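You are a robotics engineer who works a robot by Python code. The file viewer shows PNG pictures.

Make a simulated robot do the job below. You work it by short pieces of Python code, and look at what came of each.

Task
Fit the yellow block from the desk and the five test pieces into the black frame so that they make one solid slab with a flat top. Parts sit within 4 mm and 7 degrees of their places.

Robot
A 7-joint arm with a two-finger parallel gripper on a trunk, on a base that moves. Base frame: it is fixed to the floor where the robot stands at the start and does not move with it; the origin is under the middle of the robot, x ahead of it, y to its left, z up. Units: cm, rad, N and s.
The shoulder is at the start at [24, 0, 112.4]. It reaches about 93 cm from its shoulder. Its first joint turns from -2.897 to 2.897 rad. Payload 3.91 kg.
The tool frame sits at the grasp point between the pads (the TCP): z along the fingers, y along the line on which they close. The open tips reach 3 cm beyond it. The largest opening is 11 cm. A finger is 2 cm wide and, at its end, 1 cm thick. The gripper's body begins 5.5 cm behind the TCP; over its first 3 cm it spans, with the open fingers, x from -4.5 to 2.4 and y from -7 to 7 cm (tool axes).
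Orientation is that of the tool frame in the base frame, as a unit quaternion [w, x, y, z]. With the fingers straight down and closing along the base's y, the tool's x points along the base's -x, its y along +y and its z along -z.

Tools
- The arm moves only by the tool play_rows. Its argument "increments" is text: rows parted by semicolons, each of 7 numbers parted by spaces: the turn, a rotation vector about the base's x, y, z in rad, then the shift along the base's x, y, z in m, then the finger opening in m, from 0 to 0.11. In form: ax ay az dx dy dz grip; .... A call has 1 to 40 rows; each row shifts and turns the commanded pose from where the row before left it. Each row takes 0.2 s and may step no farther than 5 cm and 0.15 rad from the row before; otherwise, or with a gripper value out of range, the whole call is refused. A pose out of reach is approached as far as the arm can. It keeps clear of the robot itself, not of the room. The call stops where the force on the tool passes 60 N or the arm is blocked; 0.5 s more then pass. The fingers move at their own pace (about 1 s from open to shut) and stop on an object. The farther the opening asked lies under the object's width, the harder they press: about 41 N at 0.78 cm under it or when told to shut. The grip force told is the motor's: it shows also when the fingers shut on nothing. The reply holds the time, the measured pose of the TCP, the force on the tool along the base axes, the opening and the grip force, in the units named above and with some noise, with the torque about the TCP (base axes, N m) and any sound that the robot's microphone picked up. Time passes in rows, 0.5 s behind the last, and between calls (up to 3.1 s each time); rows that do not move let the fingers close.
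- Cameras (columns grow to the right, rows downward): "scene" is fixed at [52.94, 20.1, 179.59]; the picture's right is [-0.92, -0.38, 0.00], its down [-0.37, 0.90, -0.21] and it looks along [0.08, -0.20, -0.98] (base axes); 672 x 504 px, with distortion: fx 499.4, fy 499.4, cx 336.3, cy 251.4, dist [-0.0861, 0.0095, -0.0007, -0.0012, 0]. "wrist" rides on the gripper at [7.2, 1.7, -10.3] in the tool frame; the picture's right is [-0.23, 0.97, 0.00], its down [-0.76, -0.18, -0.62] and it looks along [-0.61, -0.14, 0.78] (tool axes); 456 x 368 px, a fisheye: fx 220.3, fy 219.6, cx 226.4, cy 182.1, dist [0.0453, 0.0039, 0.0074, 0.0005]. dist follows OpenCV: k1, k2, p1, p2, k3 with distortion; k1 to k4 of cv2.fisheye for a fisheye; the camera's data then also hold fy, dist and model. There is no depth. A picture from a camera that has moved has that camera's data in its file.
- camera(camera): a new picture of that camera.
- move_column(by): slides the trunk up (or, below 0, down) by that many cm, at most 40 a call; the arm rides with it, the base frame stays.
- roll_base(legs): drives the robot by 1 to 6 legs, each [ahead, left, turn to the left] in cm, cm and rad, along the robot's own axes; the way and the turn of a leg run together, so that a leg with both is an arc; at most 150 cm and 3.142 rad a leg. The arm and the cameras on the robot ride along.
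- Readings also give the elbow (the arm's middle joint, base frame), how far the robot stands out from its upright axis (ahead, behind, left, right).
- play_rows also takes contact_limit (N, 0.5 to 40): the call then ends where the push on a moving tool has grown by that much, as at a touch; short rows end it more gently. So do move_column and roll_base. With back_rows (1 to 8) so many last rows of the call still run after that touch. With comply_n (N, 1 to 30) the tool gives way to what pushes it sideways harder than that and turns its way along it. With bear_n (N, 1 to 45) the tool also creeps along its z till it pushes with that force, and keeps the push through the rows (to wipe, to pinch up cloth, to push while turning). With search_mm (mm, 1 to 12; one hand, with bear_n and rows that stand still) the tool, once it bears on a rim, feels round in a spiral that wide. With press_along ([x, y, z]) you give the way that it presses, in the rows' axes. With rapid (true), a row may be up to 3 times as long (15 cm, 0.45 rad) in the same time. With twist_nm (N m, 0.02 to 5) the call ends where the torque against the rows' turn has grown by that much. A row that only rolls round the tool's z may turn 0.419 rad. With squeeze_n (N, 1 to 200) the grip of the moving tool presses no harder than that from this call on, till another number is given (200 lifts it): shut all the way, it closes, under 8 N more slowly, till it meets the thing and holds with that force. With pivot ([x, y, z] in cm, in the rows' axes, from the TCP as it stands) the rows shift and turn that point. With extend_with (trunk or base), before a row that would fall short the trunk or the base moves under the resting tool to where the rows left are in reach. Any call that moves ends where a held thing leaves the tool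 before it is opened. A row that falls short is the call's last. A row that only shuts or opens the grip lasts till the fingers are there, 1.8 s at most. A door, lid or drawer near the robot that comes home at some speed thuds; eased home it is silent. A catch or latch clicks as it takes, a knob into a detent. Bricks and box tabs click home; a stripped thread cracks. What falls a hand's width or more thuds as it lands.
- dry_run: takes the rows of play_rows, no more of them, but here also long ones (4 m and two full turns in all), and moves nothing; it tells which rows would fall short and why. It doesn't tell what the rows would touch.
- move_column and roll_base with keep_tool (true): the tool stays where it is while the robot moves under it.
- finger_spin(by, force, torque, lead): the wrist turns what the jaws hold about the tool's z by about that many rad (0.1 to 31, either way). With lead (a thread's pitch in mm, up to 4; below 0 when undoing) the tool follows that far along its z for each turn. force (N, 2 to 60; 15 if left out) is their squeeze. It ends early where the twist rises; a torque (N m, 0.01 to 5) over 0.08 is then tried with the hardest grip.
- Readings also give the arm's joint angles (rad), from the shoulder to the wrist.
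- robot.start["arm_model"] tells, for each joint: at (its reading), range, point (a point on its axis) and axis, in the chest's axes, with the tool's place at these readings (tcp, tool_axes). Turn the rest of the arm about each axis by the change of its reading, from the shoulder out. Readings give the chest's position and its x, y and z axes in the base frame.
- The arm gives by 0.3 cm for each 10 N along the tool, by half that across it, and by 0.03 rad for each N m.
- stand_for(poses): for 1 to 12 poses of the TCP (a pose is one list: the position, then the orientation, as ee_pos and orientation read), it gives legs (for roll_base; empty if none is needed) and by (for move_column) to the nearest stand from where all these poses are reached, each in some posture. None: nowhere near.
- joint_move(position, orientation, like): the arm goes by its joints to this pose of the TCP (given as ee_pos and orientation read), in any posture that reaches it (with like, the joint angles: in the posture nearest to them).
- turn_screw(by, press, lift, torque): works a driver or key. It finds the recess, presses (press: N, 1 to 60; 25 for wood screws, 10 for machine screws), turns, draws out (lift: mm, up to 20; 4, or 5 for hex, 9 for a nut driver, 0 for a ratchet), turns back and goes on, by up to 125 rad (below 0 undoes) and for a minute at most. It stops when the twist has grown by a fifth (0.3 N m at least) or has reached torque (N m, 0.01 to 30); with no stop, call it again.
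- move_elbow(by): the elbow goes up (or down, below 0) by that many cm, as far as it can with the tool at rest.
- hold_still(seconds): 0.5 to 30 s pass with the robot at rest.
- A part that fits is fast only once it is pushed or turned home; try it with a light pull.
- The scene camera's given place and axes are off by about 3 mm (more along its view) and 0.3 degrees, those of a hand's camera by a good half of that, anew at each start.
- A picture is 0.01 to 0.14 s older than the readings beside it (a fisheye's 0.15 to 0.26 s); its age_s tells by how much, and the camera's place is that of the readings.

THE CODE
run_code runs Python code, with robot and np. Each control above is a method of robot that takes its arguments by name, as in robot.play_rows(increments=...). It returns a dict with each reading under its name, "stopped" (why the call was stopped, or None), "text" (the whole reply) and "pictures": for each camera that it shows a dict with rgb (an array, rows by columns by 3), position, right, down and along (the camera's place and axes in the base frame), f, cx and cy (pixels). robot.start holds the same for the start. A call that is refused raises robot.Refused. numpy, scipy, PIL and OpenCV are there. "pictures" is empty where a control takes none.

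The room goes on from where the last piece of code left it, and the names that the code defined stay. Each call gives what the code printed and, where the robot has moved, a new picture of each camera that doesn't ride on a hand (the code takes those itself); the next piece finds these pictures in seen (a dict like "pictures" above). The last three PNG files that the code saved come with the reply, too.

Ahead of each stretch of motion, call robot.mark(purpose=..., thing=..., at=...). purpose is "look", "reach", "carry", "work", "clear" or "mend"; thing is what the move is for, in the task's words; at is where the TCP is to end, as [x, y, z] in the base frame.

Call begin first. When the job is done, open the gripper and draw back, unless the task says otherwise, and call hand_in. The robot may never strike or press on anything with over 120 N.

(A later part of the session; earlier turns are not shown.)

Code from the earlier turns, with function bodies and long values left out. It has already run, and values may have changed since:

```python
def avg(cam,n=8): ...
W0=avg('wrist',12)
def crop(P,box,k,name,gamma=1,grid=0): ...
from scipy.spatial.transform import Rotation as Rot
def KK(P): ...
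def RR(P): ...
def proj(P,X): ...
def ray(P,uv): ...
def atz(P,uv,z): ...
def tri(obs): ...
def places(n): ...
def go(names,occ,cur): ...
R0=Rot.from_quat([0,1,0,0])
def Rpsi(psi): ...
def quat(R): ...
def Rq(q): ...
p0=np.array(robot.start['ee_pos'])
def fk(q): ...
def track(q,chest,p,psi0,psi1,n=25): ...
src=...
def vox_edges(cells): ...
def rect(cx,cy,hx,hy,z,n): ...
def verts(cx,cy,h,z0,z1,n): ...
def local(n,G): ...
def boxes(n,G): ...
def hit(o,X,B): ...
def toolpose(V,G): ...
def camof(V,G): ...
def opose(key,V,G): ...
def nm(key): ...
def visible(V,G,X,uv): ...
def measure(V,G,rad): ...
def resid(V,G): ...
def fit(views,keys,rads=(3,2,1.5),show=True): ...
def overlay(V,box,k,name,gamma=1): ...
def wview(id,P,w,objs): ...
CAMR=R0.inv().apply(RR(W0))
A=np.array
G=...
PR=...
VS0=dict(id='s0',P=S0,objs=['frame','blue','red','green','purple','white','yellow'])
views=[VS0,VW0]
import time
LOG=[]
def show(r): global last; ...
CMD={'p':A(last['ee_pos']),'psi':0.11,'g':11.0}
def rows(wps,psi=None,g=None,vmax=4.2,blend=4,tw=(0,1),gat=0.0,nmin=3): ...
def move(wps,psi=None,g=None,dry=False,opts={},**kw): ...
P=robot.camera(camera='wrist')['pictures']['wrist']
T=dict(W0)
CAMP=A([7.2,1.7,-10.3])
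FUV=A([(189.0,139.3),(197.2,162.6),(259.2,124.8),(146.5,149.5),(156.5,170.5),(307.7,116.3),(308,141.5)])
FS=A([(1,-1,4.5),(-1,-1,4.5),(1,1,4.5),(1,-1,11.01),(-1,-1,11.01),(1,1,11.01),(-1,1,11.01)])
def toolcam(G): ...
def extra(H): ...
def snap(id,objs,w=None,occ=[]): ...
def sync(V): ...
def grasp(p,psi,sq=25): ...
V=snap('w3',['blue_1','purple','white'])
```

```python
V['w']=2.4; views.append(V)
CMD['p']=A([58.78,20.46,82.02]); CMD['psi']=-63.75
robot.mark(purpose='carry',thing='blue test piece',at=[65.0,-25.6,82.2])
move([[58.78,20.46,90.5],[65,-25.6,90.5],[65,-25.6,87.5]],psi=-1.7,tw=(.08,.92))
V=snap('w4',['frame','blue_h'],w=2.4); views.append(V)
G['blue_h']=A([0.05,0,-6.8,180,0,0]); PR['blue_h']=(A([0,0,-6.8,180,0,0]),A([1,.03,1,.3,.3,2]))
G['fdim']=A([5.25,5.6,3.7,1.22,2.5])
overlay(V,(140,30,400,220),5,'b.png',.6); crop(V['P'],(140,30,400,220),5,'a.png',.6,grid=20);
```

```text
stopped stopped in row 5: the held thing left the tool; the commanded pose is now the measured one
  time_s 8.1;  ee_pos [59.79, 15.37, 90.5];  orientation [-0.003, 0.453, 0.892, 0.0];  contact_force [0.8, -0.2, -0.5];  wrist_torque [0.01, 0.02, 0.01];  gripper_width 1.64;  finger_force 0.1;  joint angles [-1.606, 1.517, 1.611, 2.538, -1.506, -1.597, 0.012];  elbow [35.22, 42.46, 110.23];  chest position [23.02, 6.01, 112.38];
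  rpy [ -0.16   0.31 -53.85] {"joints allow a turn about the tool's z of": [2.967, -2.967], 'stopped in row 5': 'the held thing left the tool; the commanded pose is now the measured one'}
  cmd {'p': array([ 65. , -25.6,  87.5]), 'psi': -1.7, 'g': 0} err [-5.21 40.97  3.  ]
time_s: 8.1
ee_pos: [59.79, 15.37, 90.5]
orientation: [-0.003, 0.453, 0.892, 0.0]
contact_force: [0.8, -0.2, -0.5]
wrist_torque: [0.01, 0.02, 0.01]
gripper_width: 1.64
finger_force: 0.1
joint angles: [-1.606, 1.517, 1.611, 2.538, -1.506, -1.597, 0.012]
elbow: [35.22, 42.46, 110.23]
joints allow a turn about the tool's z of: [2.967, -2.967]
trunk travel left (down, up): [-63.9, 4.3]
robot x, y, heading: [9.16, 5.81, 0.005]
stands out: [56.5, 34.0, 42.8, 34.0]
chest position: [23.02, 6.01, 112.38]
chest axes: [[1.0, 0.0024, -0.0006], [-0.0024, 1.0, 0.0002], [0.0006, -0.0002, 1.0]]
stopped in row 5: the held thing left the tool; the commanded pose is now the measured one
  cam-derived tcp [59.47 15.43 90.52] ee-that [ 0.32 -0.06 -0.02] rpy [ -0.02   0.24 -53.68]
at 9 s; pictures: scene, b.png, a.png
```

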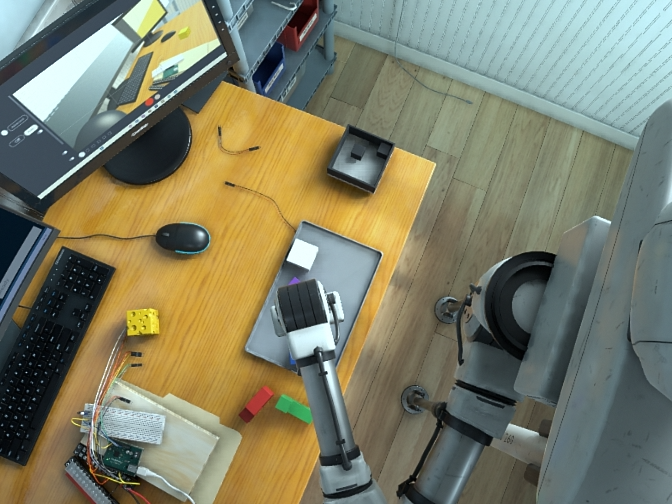

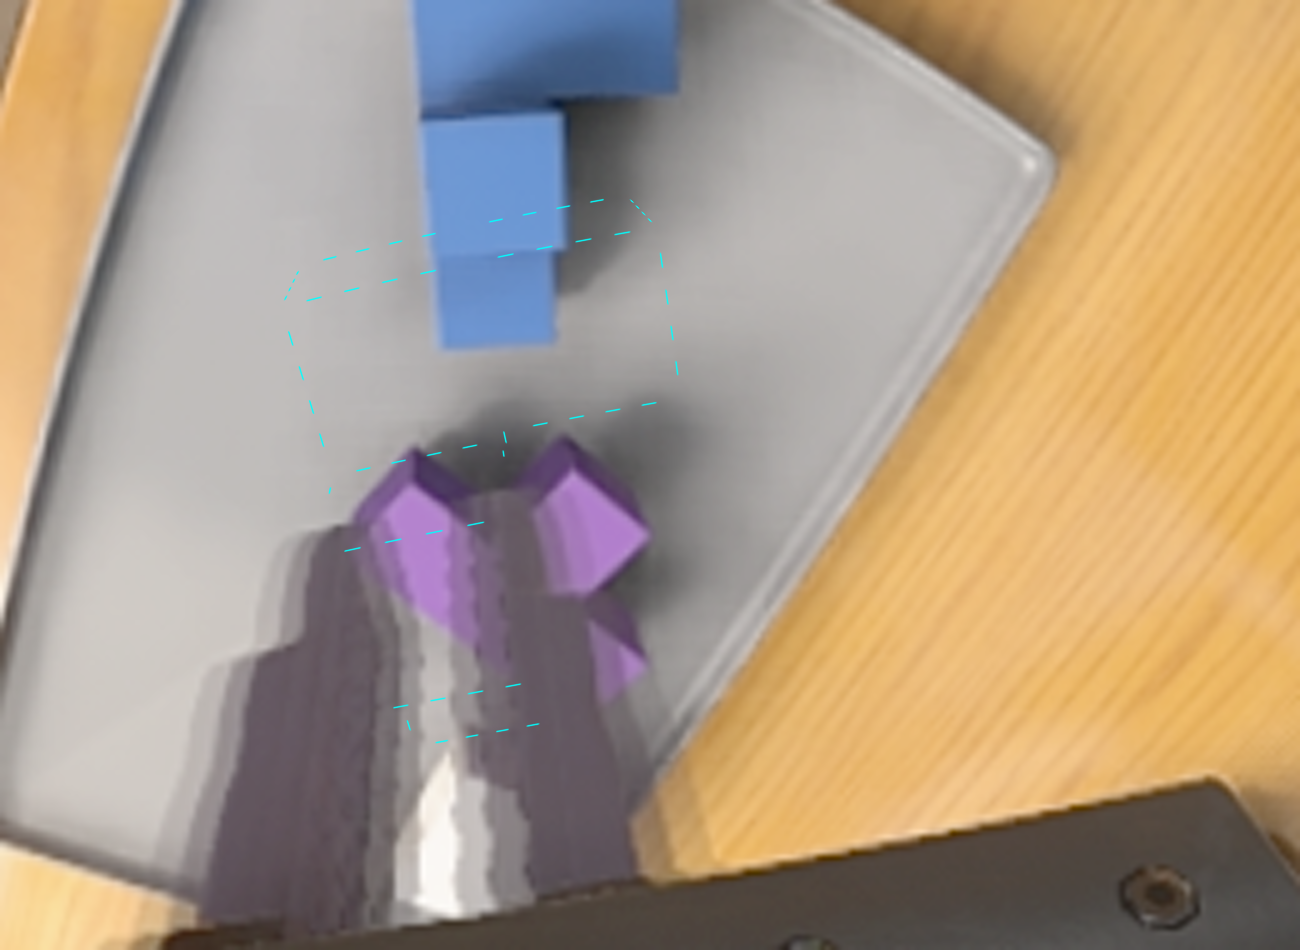

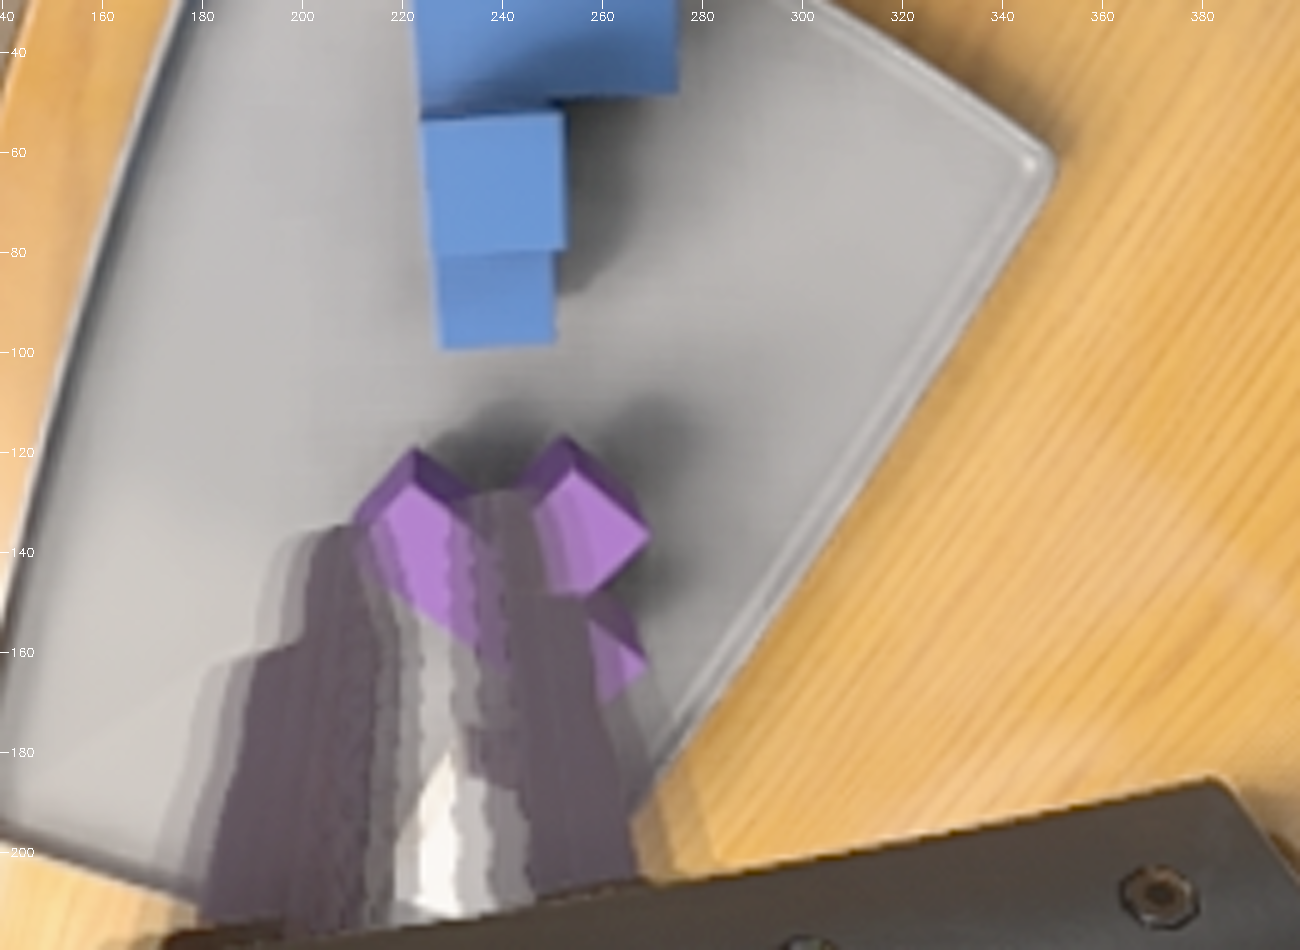

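```python
views.pop(); G.pop('blue_h')
V=snap('w4',['blue_2','purple','white'],w=.3); V['p']=V['pc']; G['blue_2']=G['blue'].copy(); views.append(V)
fit([V],['blue_2'],rads=(6,4,3,2))
fit(views,list(G.keys()),rads=(3,2,1.5))
overlay(V,(0,0,456,260),3,'a.png')
print(LOG[-2]['text'])
```

```text
cam-derived tcp [59.47 15.42 90.52] ee-that [ 0.32 -0.05 -0.02] rpy [ -0.03   0.24 -53.67]
blue_2 [ 58.552  20.107  75.236 117.49 ] +- [0.029 0.049 0.216 0.448]
[('w4', 66, 0.09)]
dim [2.566 0.119 2.471] +- [0.012 0.018 0.03 ]
ydim [4.822 5.024 4.872] +- [0.074 0.08  0.152]
fdim [5.222 5.576 3.313 1.21  2.464] +- [0.039 0.034 0.088 0.023 0.065]
scam [-0.139  0.062  0.177  0.125  0.304 -0.095] +- [0.253 0.241 0.231 0.136 0.144 0.133]
wcam [-0.127 -0.089  0.112 -0.027 -0.133 -0.231] +- [0.058 0.031 0.081 0.097 0.104 0.113]
frame [ 63.826 -21.676  75.584  -1.689] +- [0.107 0.174 0.177 0.295]
blue [ 58.934  20.355  75.249 116.1  ] +- [0.042 0.056 0.13  0.307]
red [  63.332   33.444   74.914 -109.542] +- [0.075 0.061 0.184 0.491]
green [58.561 32.148 74.915 -5.007] +- [0.067 0.058 0.184 0.46 ]
purple [ 63.861  11.484  75.249 -16.468] +- [0.048 0.072 0.13  0.334]
white [67.278  2.853 75.25   0.122] +- [0.071 0.094 0.132 0.827]
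yellow [91.873 28.82  74.914 28.441] +- [0.146 0.109 0.185 1.157]
w0 [ 0.018  0.028 -0.009  0.055 -0.015  0.063] +- [0.044 0.041 0.044 0.062 0.067 0.061]
w1 [ 0.005 -0.038  0.03  -0.054 -0.02  -0.024] +- [0.042 0.04  0.044 0.062 0.068 0.059]
w2 [-0.002 -0.012  0.004 -0.005 -0.005 -0.012] +- [0.034 0.037 0.044 0.075 0.077 0.071]
fing [0.96 0.14] +- [0.016 0.029]
w3 [-0.029  0.024 -0.026  0.022  0.018 -0.01 ] +- [0.036 0.046 0.047 0.078 0.079 0.079]
blue_1 [ 58.835  20.4    75.404 115.956] +- [0.047 0.068 0.129 0.487]
w4 [ 0.012 -0.004 -0.001  0.001 -0.012  0.001] +- [0.037 0.04  0.048 0.077 0.077 0.079]
blue_2 [ 58.564  20.099  75.25  117.483] +- [0.053 0.074 0.253 0.472]
[('s0', 559, 0.09), ('w0', 499, 0.12), ('w1', 513, 0.12), ('w2', 165, 0.12), ('w3', 70, 0.16), ('w4', 66, 0.08)]
time_s: 6.8
ee_pos: [58.81, 20.45, 81.99]
orientation: [-0.001, 0.528, 0.85, 0.001]
contact_force: [-0.5, 0.0, 1.2]
mean force: [0.01, -0.03, -0.04]
wrist_torque: [0.0, 0.01, 0.02]
gripper_width: 2.38
finger_force: 22.1
joint angles: [-1.754, 1.443, 1.869, 2.449, -1.257, -1.484, 0.386]
elbow: [29.69, 41.53, 106.7]
joints allow a turn about the tool's z of: [2.618, -3.665]
trunk travel left (down, up): [-63.9, 4.3]
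robot x, y, heading: [9.16, 5.81, 0.005]
stands out: [55.8, 34.0, 42.9, 34.0]
chest position: [22.99, 5.91, 112.43]
chest axes: [[1.0, 0.0024, 0.0], [-0.0024, 1.0, 0.0], [0.0, 0.0, 1.0]]
at 9 s; pictures: a.png
```

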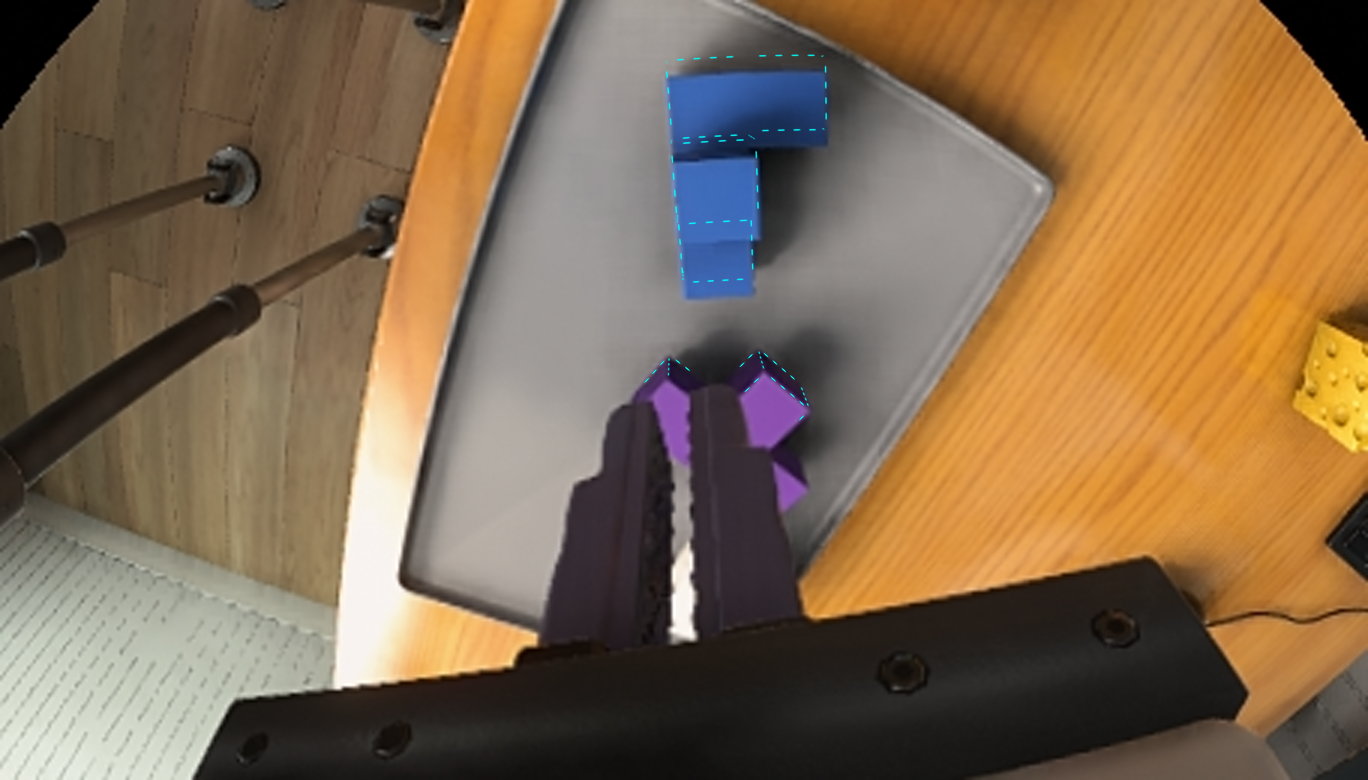

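```python
G['blue_2']=G['blue_2']+A([.46*.5,-.89*.5,0,0])
fit([V],['blue_2'],rads=(4,3,2))
fit(views,list(G.keys()),rads=(2,1.5),show=False); print(G['blue_2'],G['dim'],G['wcam'])
overlay(V,(190,10,300,160),6,'a.png')
```

```text
blue_2 [ 58.81   19.616  75.51  117.53 ] +- [0.019 0.018 0.113 0.366]
[('w4', 87, 0.1)]
[ 58.81  19.62  75.51 117.5 ] [2.57 0.12 2.47] [-0.13 -0.09  0.11 -0.03 -0.13 -0.23]
at 9 s; pictures: a.png
```

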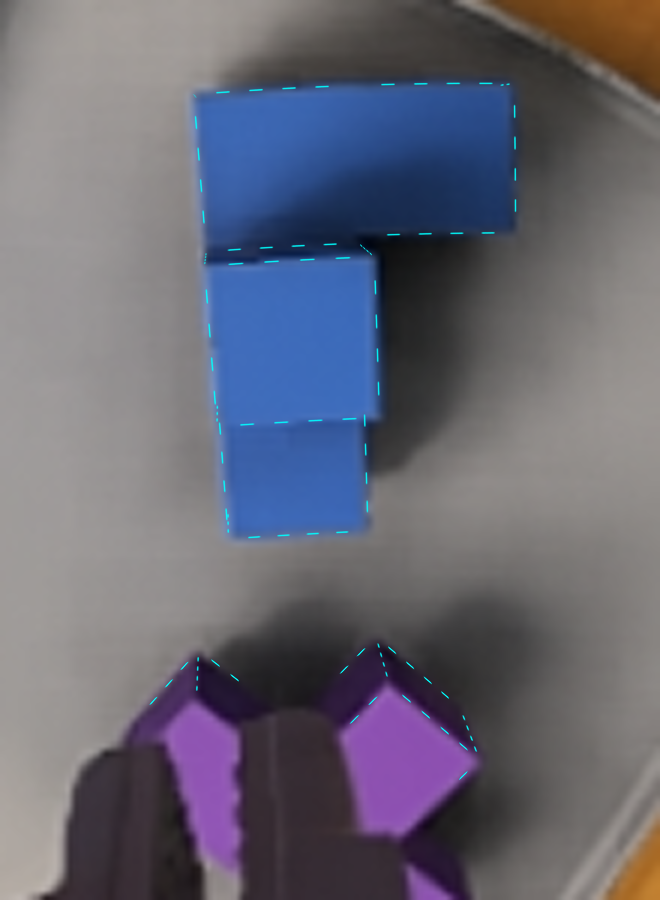

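```python
CMD.update(p=A([59.6,15.4,90.5]),psi=-53.75,g=0)
robot.mark(purpose='mend',thing='blue test piece',at=[58.69,19.84,81.65])
txt,c=rows([[58.69,19.84,86.5],[58.69,19.84,81.65]],psi=-62.5,g=4.5,vmax=2.2,tw=(0,.7),blend=2.5); print(txt.count(';')+1)
r=robot.play_rows(increments=txt+'; 0 0 0 0 0 0 0.045; 0 0 0 0 0 0 0; 0 0 0 0 0 0 0',squeeze_n=200); show(r); CMD.update(c); CMD['g']=0
V5=snap('w5',['blue_3','purple'],w=2.4); G['blue_3']=G['blue_2'].copy(); fit([V5],['blue_3'],rads=(4,3,2))
overlay(V5,(150,70,310,220),6,'a.png')
robot.mark(purpose='carry',thing='blue test piece',at=[64.8,-25.6,82.0])
r=robot.play_rows(increments='; '.join('0 0 0 0 0 %.4f 0'%d for d in(.001,.003,.004,.004,.003,0,0,0))); show(r); CMD['p']=CMD['p']+[0,0,1.5]
V6=snap('w6',['blue_h0','purple'],w=2.4); G['blue_h0']=A([0.25,0,-6.35,180,0,0]); fit([V6],['blue_h0'],rads=(4,3,2))
overlay(V6,(150,70,310,220),6,'b.png')
```

```text
9
stopped None
  time_s 11.7;  ee_pos [58.57, 19.89, 81.48];  orientation [0.001, 0.52, 0.854, 0.002];  contact_force [-0.8, -0.2, -0.1];  wrist_torque [0.01, 0.01, 0.0];  gripper_width 2.33;  finger_force 40.7;  joint angles [-1.747, 1.44, 1.892, 2.454, -1.234, -1.473, 0.351];  elbow [29.94, 41.69, 106.79];  chest position [22.99, 5.95, 112.3];
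  rpy [  0.26   0.02 -62.67] {'mean force': [-0.03, -0.04, 0.05], "joints allow a turn about the tool's z of": [2.793, -3.491]}
  cam-derived tcp [58.61 19.91 81.56] ee-that [-0.04 -0.02 -0.08] rpy [  0.23   0.08 -62.58]
blue_3 [ 58.797  19.587  75.573 117.482] +- [0.017 0.024 0.052 0.39 ]
[('w5', 62, 0.14)]
stopped None
  time_s 13.3;  ee_pos [58.65, 19.86, 83.1];  orientation [0.001, 0.52, 0.854, 0.002];  contact_force [0.6, -1.3, -1.2];  wrist_torque [0.02, -0.01, -0.02];  gripper_width 2.33;  finger_force 41.2;  joint angles [-1.745, 1.456, 1.845, 2.471, -1.281, -1.494, 0.346];  elbow [30.29, 41.59, 107.3];  chest position [23.0, 5.95, 112.3];
  rpy [  0.26   0.02 -62.67] {'mean force': [-0.45, -0.01, -0.55], "joints allow a turn about the tool's z of": [2.793, -3.491]}
  cam-derived tcp [58.57 19.87 83.21] ee-that [ 0.08 -0.01 -0.11] rpy [  0.18   0.15 -62.58]
blue_h0 [  0.404   0.011  -5.96  180.083  -0.357  -0.55 ] +- [0.025 0.042 0.048 0.471 0.804 0.438]
[('w6', 75, 0.16)]
at 13 s; pictures: scene, a.png, b.png
```

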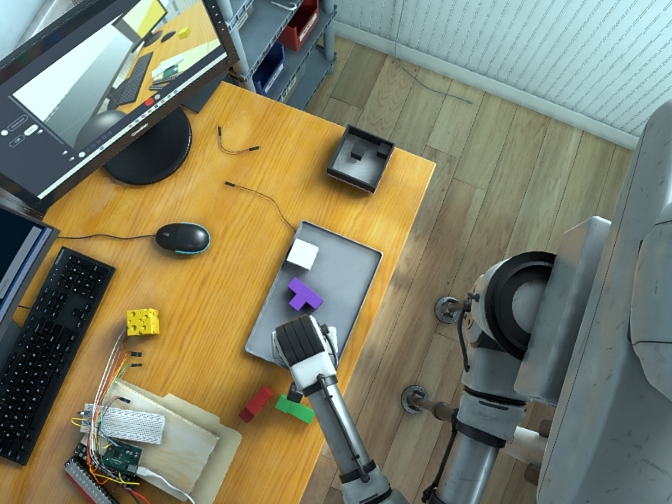

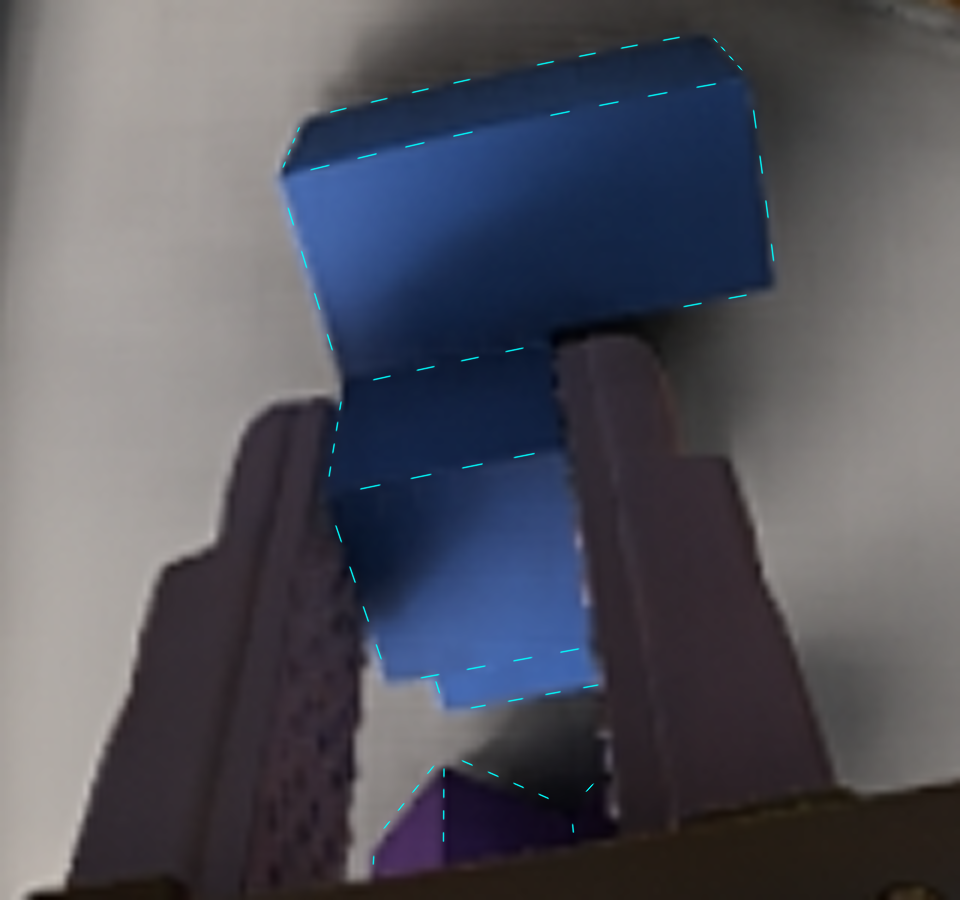

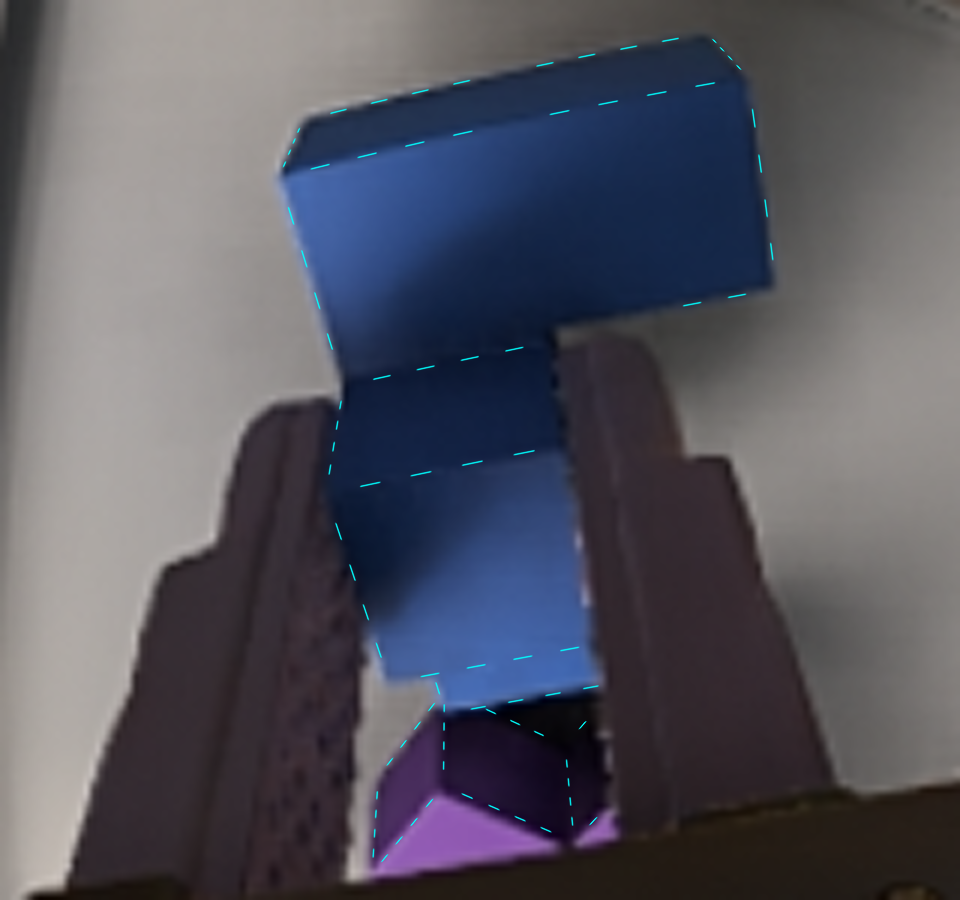

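```python
r=move([[58.69,19.84,89],[64.6,-25.55,89],[64.6,-25.55,86.5]],psi=-1.7,tw=(.06,.94),vmax=3.6,blend=3)
V=snap('w7',['frame','blue_h'],w=2.35)
G['blue_h']=G['blue_h0'].copy(); PR['blue_h']=(A([0.4,0,-6,180,0,0]),A([1,.03,1,.3,.3,2]))
G['fdim']=A([5.25,5.6,3.5,1.22,2.5])
overlay(V,(160,60,380,220),6,'b.png',.6); crop(V['P'],(160,60,380,220),6,'a.png',.6,grid=20);
```

```text
stopped None
  time_s 17.4;  ee_pos [64.44, -25.66, 86.52];  orientation [-0.001, 0.018, 1.0, 0.002];  contact_force [0.3, 0.5, -0.5];  wrist_torque [0.0, -0.01, 0.01];  gripper_width 2.33;  finger_force 40.3;  joint angles [-0.216, 1.351, 1.573, 1.993, -1.372, -1.66, -1.728];  elbow [68.12, 10.3, 104.51];  chest position [23.0, 5.95, 112.33];
  rpy [ 0.23  0.12 -2.06] {"joints allow a turn about the tool's z of": [4.712, -1.396]}
  cmd {'p': array([ 64.6 , -25.55,  86.5 ]), 'psi': -1.7, 'g': 0} err [-0.16 -0.11  0.02]
  cam-derived tcp [ 64.44 -25.85  86.52] ee-that [-0.    0.19  0.  ] rpy [ 0.21  0.12 -2.1 ]
at 17 s; pictures: scene, b.png, a.png
```

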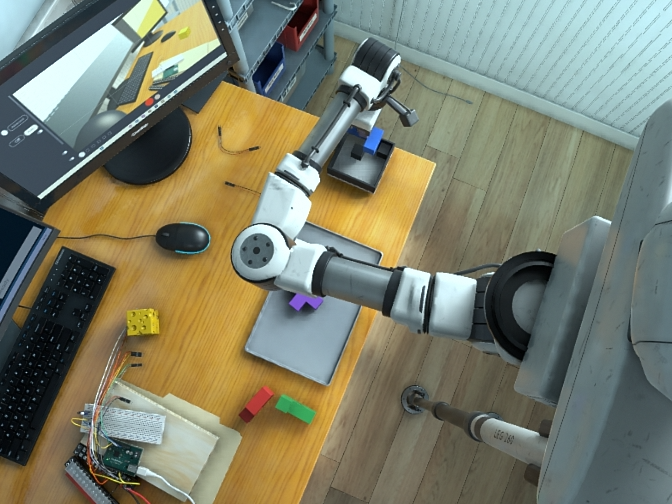

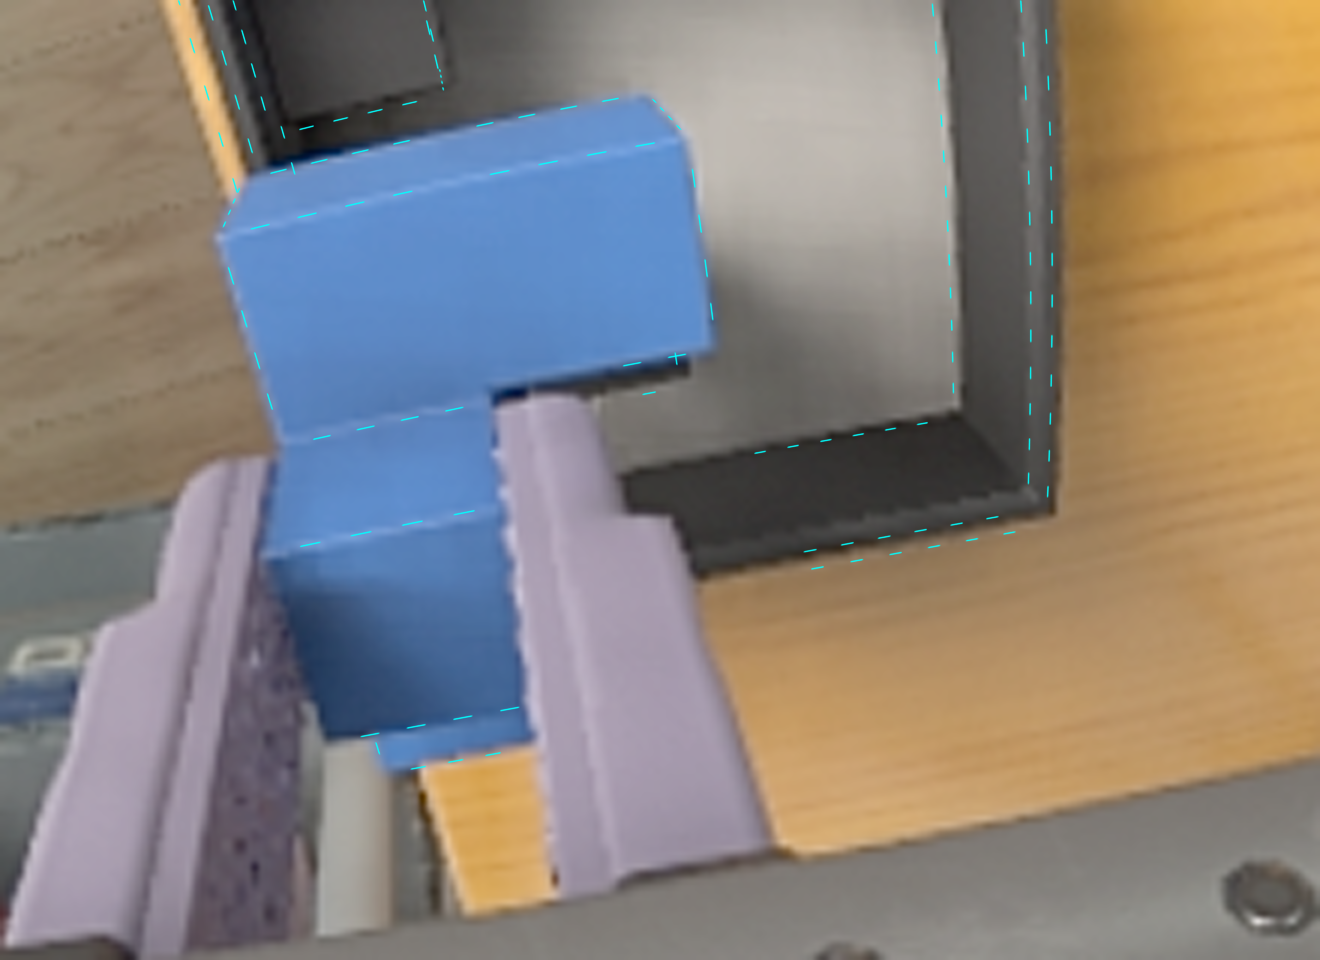

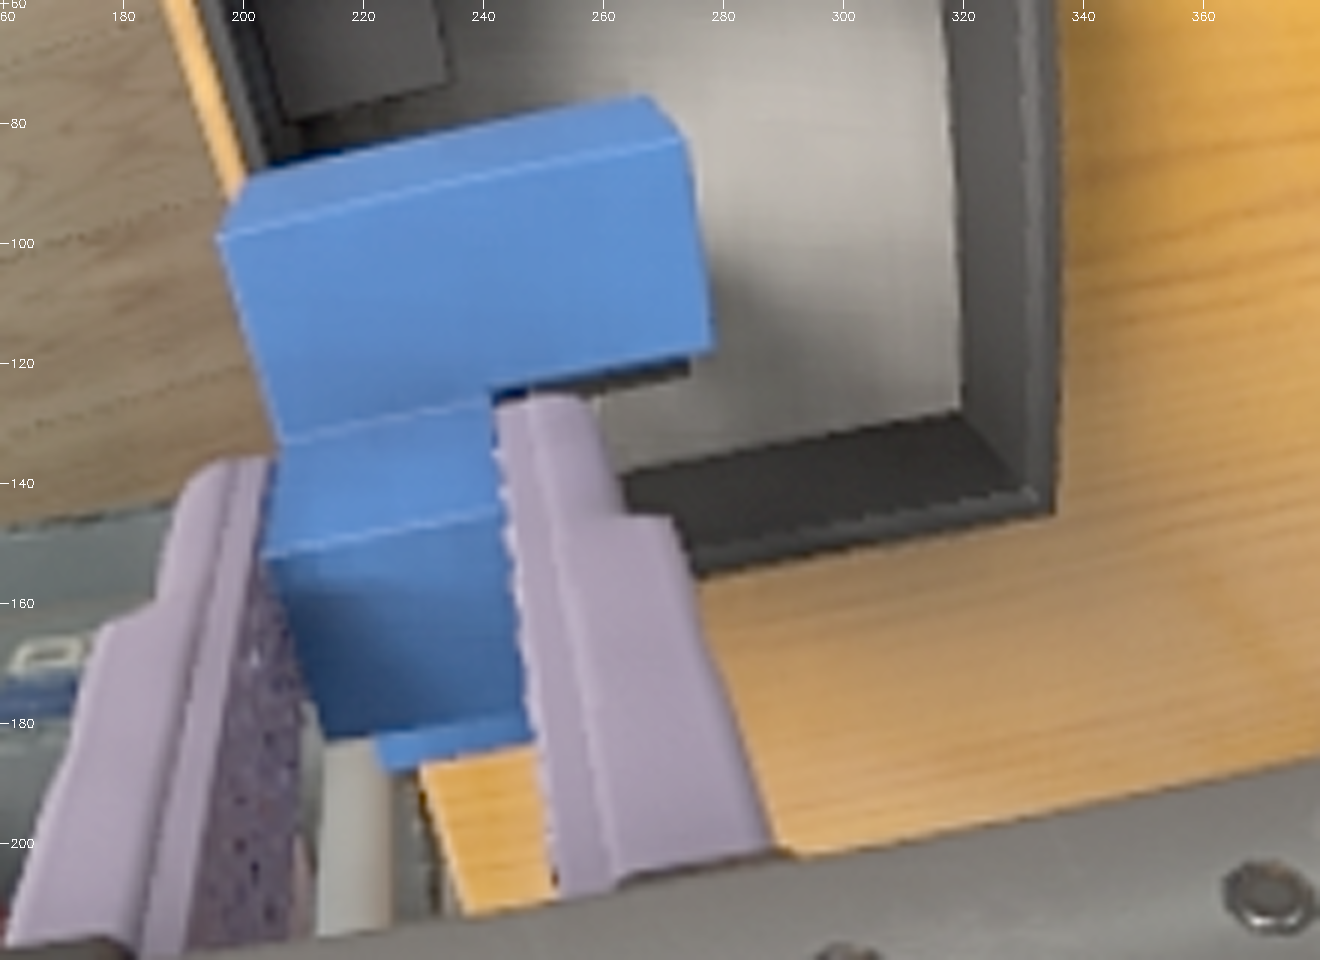

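```python
V7=V
G['frame']=A([63.65,-21.68,75.5,-1.7]); G['fdim']=A([5.25,5.7,3.35,1.22,2.5])
fit([V7],['frame','fdim'],rads=(3,2,1.5))
crop(V['P'],(170,10,350,170),7,'a.png',.5,grid=20); overlay(V,(170,10,350,170),7,'b.png',.5)
```

```text
frame [ 63.652 -21.816  76.249  -1.504] +- [0.042 0.017 0.145 0.153]
fdim [5.283 5.595 2.886 1.474 0.402] +- [0.037 0.041 0.078 0.05  0.24 ]
[('w7', 195, 0.15)]
at 17 s; pictures: a.png, b.png
```

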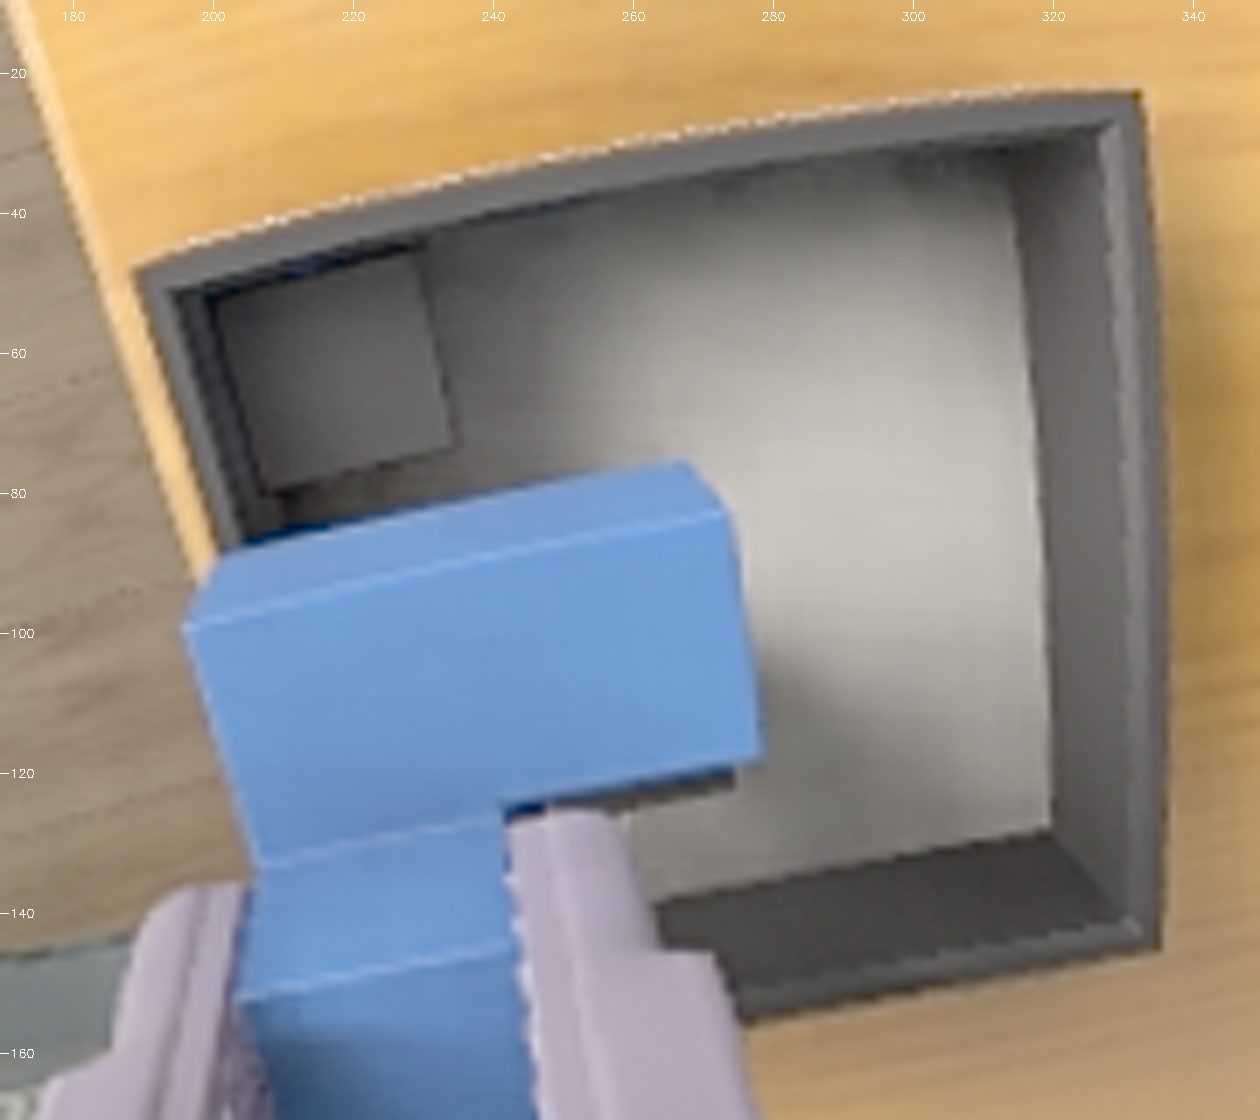

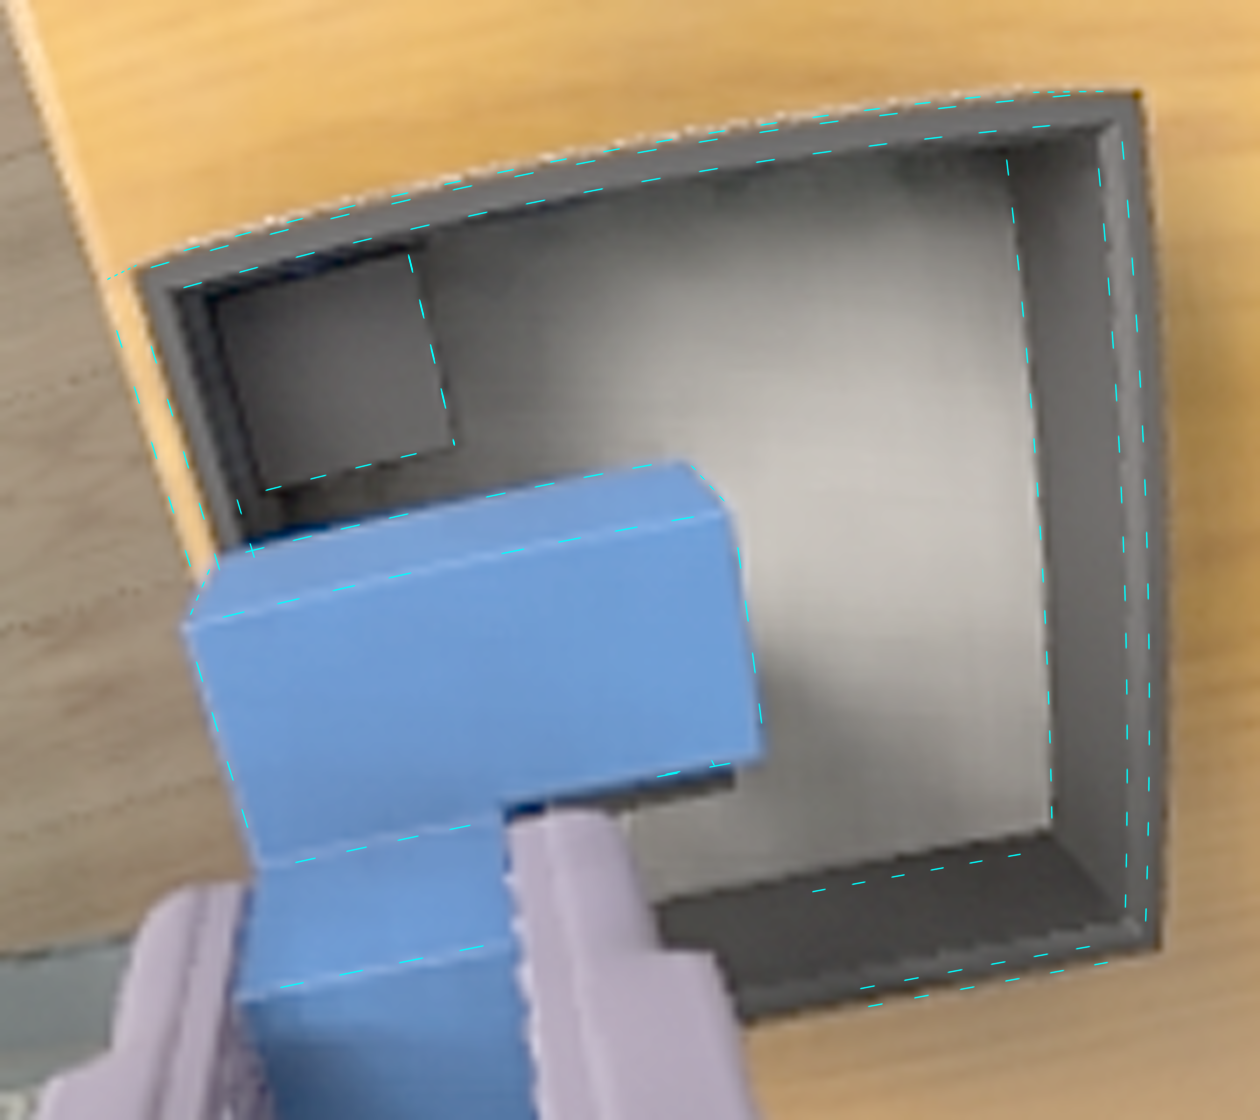

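```python
P=camof(V7,G); Ps=camof(VS0,G)
for n,a,b in [('nr',(188.1,48.1),(394.3,143)),('nl',(332.6,22.4),(374.5,188)),('fl',(335.6,144.9),(326.5,168)),('B nl',(228.8,45.8),(386.7,155.3)),('B fl',(234.1,73.2),(376.5,151.3)),('B fr',(207.1,80.1),(380.8,141.7)),('A fl',(274.8,121.8),(350.5,152))]:
    print(n,*tri([(P,a),(Ps,b)]))
for z in(78.7,78.9,79.1): print(atz(P,[(188.1,48.1),(332.6,22.4),(335.6,144.9)],z))
print(atz(P,(319.8,127.9),75.4))
print(atz(P,[(200.6,52.8),(228.8,45.8),(234.1,73.2),(207.1,80.1),(274.8,121.8)],77.9))
```

```text
nr [ 58.03 -26.86  79.46] [array([0.8, 1.8]), array([0.7, 0.2])]
nl [ 58.32 -15.75  79.06] [array([0.2, 1.2]), array([0.4, 0.2])]
fl [ 69.54 -16.01  78.91] [array([-0.2,  0.6]), array([0.2, 0.3])]
B nl [ 58.68 -23.98  78.43] [array([0.2, 0.7]), array([0.2, 0.1])]
B fl [ 61.07 -24.17  77.96] [array([0. , 1.2]), array([0.4, 0.3])]
B fr [ 60.97 -26.44  78.39] [array([-0. ,  1.4]), array([0.4, 0.3])]
A fl [ 66.22 -21.68  78.18] [array([-0.4,  1.3]), array([0.3, 0.5])]
[[ 57.9  -27.    78.7 ]
 [ 58.24 -15.58  78.7 ]
 [ 69.62 -15.9   78.7 ]]
[[ 57.89 -26.97  78.9 ]
 [ 58.23 -15.67  78.9 ]
 [ 69.48 -15.99  78.9 ]]
[[ 57.89 -26.93  79.1 ]
 [ 58.22 -15.77  79.1 ]
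 [ 69.35 -16.07  79.1 ]]
[ 69.2  -16.36  75.4 ]
[[ 58.59 -26.3   77.9 ]
 [ 58.66 -23.98  77.9 ]
 [ 60.98 -24.14  77.9 ]
 [ 60.96 -26.47  77.9 ]
 [ 66.23 -21.58  77.9 ]]
at 17 s; pictures: none, as the robot has not moved
```

```python
src2=src.replace("        return np.concatenate(r)\n    for rad","        return np.concatenate(r+[extra(H)])\n    for rad").replace("rect(0,0,hi,hi,H,16),","")
exec(src2)
G['frame']=A([63.69,-21.48,75.4,-1.7]); G['fdim']=A([5.27,5.65,3.5,1.2,2.5]); PR['fdim']=(G['fdim'].copy(),A([.2,.2,.3,.1,.15]))
fit([V7],['frame','fdim','blue_h'],rads=(2,1.5))
V5['objs']=['blue_h','purple']; V6['objs']=['blue_h','purple']; G.pop('blue_3'); G.pop('blue_h0')
views+= [V5,V6,V7]
_ex=extra
def extra(H): return np.r_[_ex(H),(H['blue_1'][2]-H['blue'][2])/.03,(H['blue_2'][2]-H['blue'][2])/.02]
t=time.time();fit(views,list(G.keys()),rads=(2,2,1.5));print(time.time()-t)
overlay(V7,(170,10,350,200),6,'b.png',.5); overlay(VS0,(320,118,402,200),11,'a.png',.6)
```

```text
frame [ 63.675 -21.499  75.692  -1.718] +- [0.056 0.026 0.216 0.158]
fdim [5.177 5.623 3.345 1.175 2.522] +- [0.073 0.054 0.152 0.039 0.131]
blue_h [  0.372  -0.004  -5.935 179.977   0.03    0.479] +- [0.021 0.016 0.043 0.228 0.278 0.332]
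[('w7', 166, 0.11)]
dim [2.564 0.13  2.487] +- [0.009 0.015 0.024]
ydim [4.815 5.001 4.866] +- [0.073 0.084 0.152]
fdim [5.131 5.558 3.321 1.204 2.446] +- [0.027 0.017 0.054 0.019 0.055]
scam [-0.122  0.001 -0.066  0.144  0.31  -0.286] +- [0.251 0.232 0.151 0.126 0.143 0.084]
wcam [-0.161 -0.057  0.182  0.074 -0.158 -0.111] +- [0.051 0.025 0.072 0.077 0.092 0.072]
frame [ 63.691 -21.54   75.817  -1.836] +- [0.053 0.052 0.092 0.158]
blue [ 58.916  20.309  75.314 115.917] +- [0.035 0.041 0.093 0.295]
red [  63.359   33.353   74.878 -109.767] +- [0.066 0.049 0.158 0.472]
green [58.597 32.073 74.878 -5.175] +- [0.058 0.048 0.159 0.449]
purple [ 63.814  11.455  75.313 -16.519] +- [0.035 0.047 0.094 0.306]
white [67.198  2.825 75.318 -0.033] +- [0.052 0.059 0.095 0.826]
yellow [91.831 28.636 74.878 28.14 ] +- [0.119 0.076 0.159 1.156]
w0 [ 0.015  0.05  -0.003  0.057 -0.017  0.067] +- [0.042 0.04  0.043 0.061 0.066 0.058]
w1 [ 0.002 -0.036  0.031 -0.061 -0.015 -0.045] +- [0.041 0.038 0.044 0.061 0.067 0.057]
w2 [-0.015 -0.043  0.062 -0.024 -0.005 -0.018] +- [0.029 0.033 0.037 0.074 0.077 0.071]
fing [0.955 0.12 ] +- [0.016 0.027]
w3 [-0.037  0.002 -0.024  0.009  0.019 -0.014] +- [0.033 0.043 0.041 0.078 0.079 0.078]
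blue_1 [ 58.831  20.344  75.32  115.809] +- [0.042 0.057 0.095 0.47 ]
w4 [ 0.003 -0.022 -0.01  -0.01  -0.008 -0.004] +- [0.034 0.037 0.045 0.076 0.076 0.079]
blue_2 [ 58.821  19.551  75.317 117.458] +- [0.042 0.049 0.095 0.368]
w5 [-0.027  0.023 -0.027  0.016  0.009 -0.008] +- [0.033 0.047 0.047 0.079 0.079 0.079]
w6 [ 0.031  0.023 -0.014  0.011 -0.002  0.015] +- [0.031 0.042 0.043 0.078 0.079 0.078]
w7 [ 0.032  0.002 -0.014  0.006 -0.004 -0.01 ] +- [0.045 0.048 0.046 0.079 0.078 0.077]
blue_h [  0.415   0.006  -6.    179.991  -0.065  -0.26 ] +- [0.042 0.018 0.089 0.202 0.27  0.298]
[('s0', 491, 0.09), ('w0', 463, 0.15), ('w1', 451, 0.14), ('w2', 166, 0.13), ('w3', 70, 0.13), ('w4', 85, 0.15), ('w5', 52, 0.14), ('w6', 64, 0.17), ('w7', 158, 0.12)]
8.80846381187439
at 17 s; pictures: b.png, a.png
```

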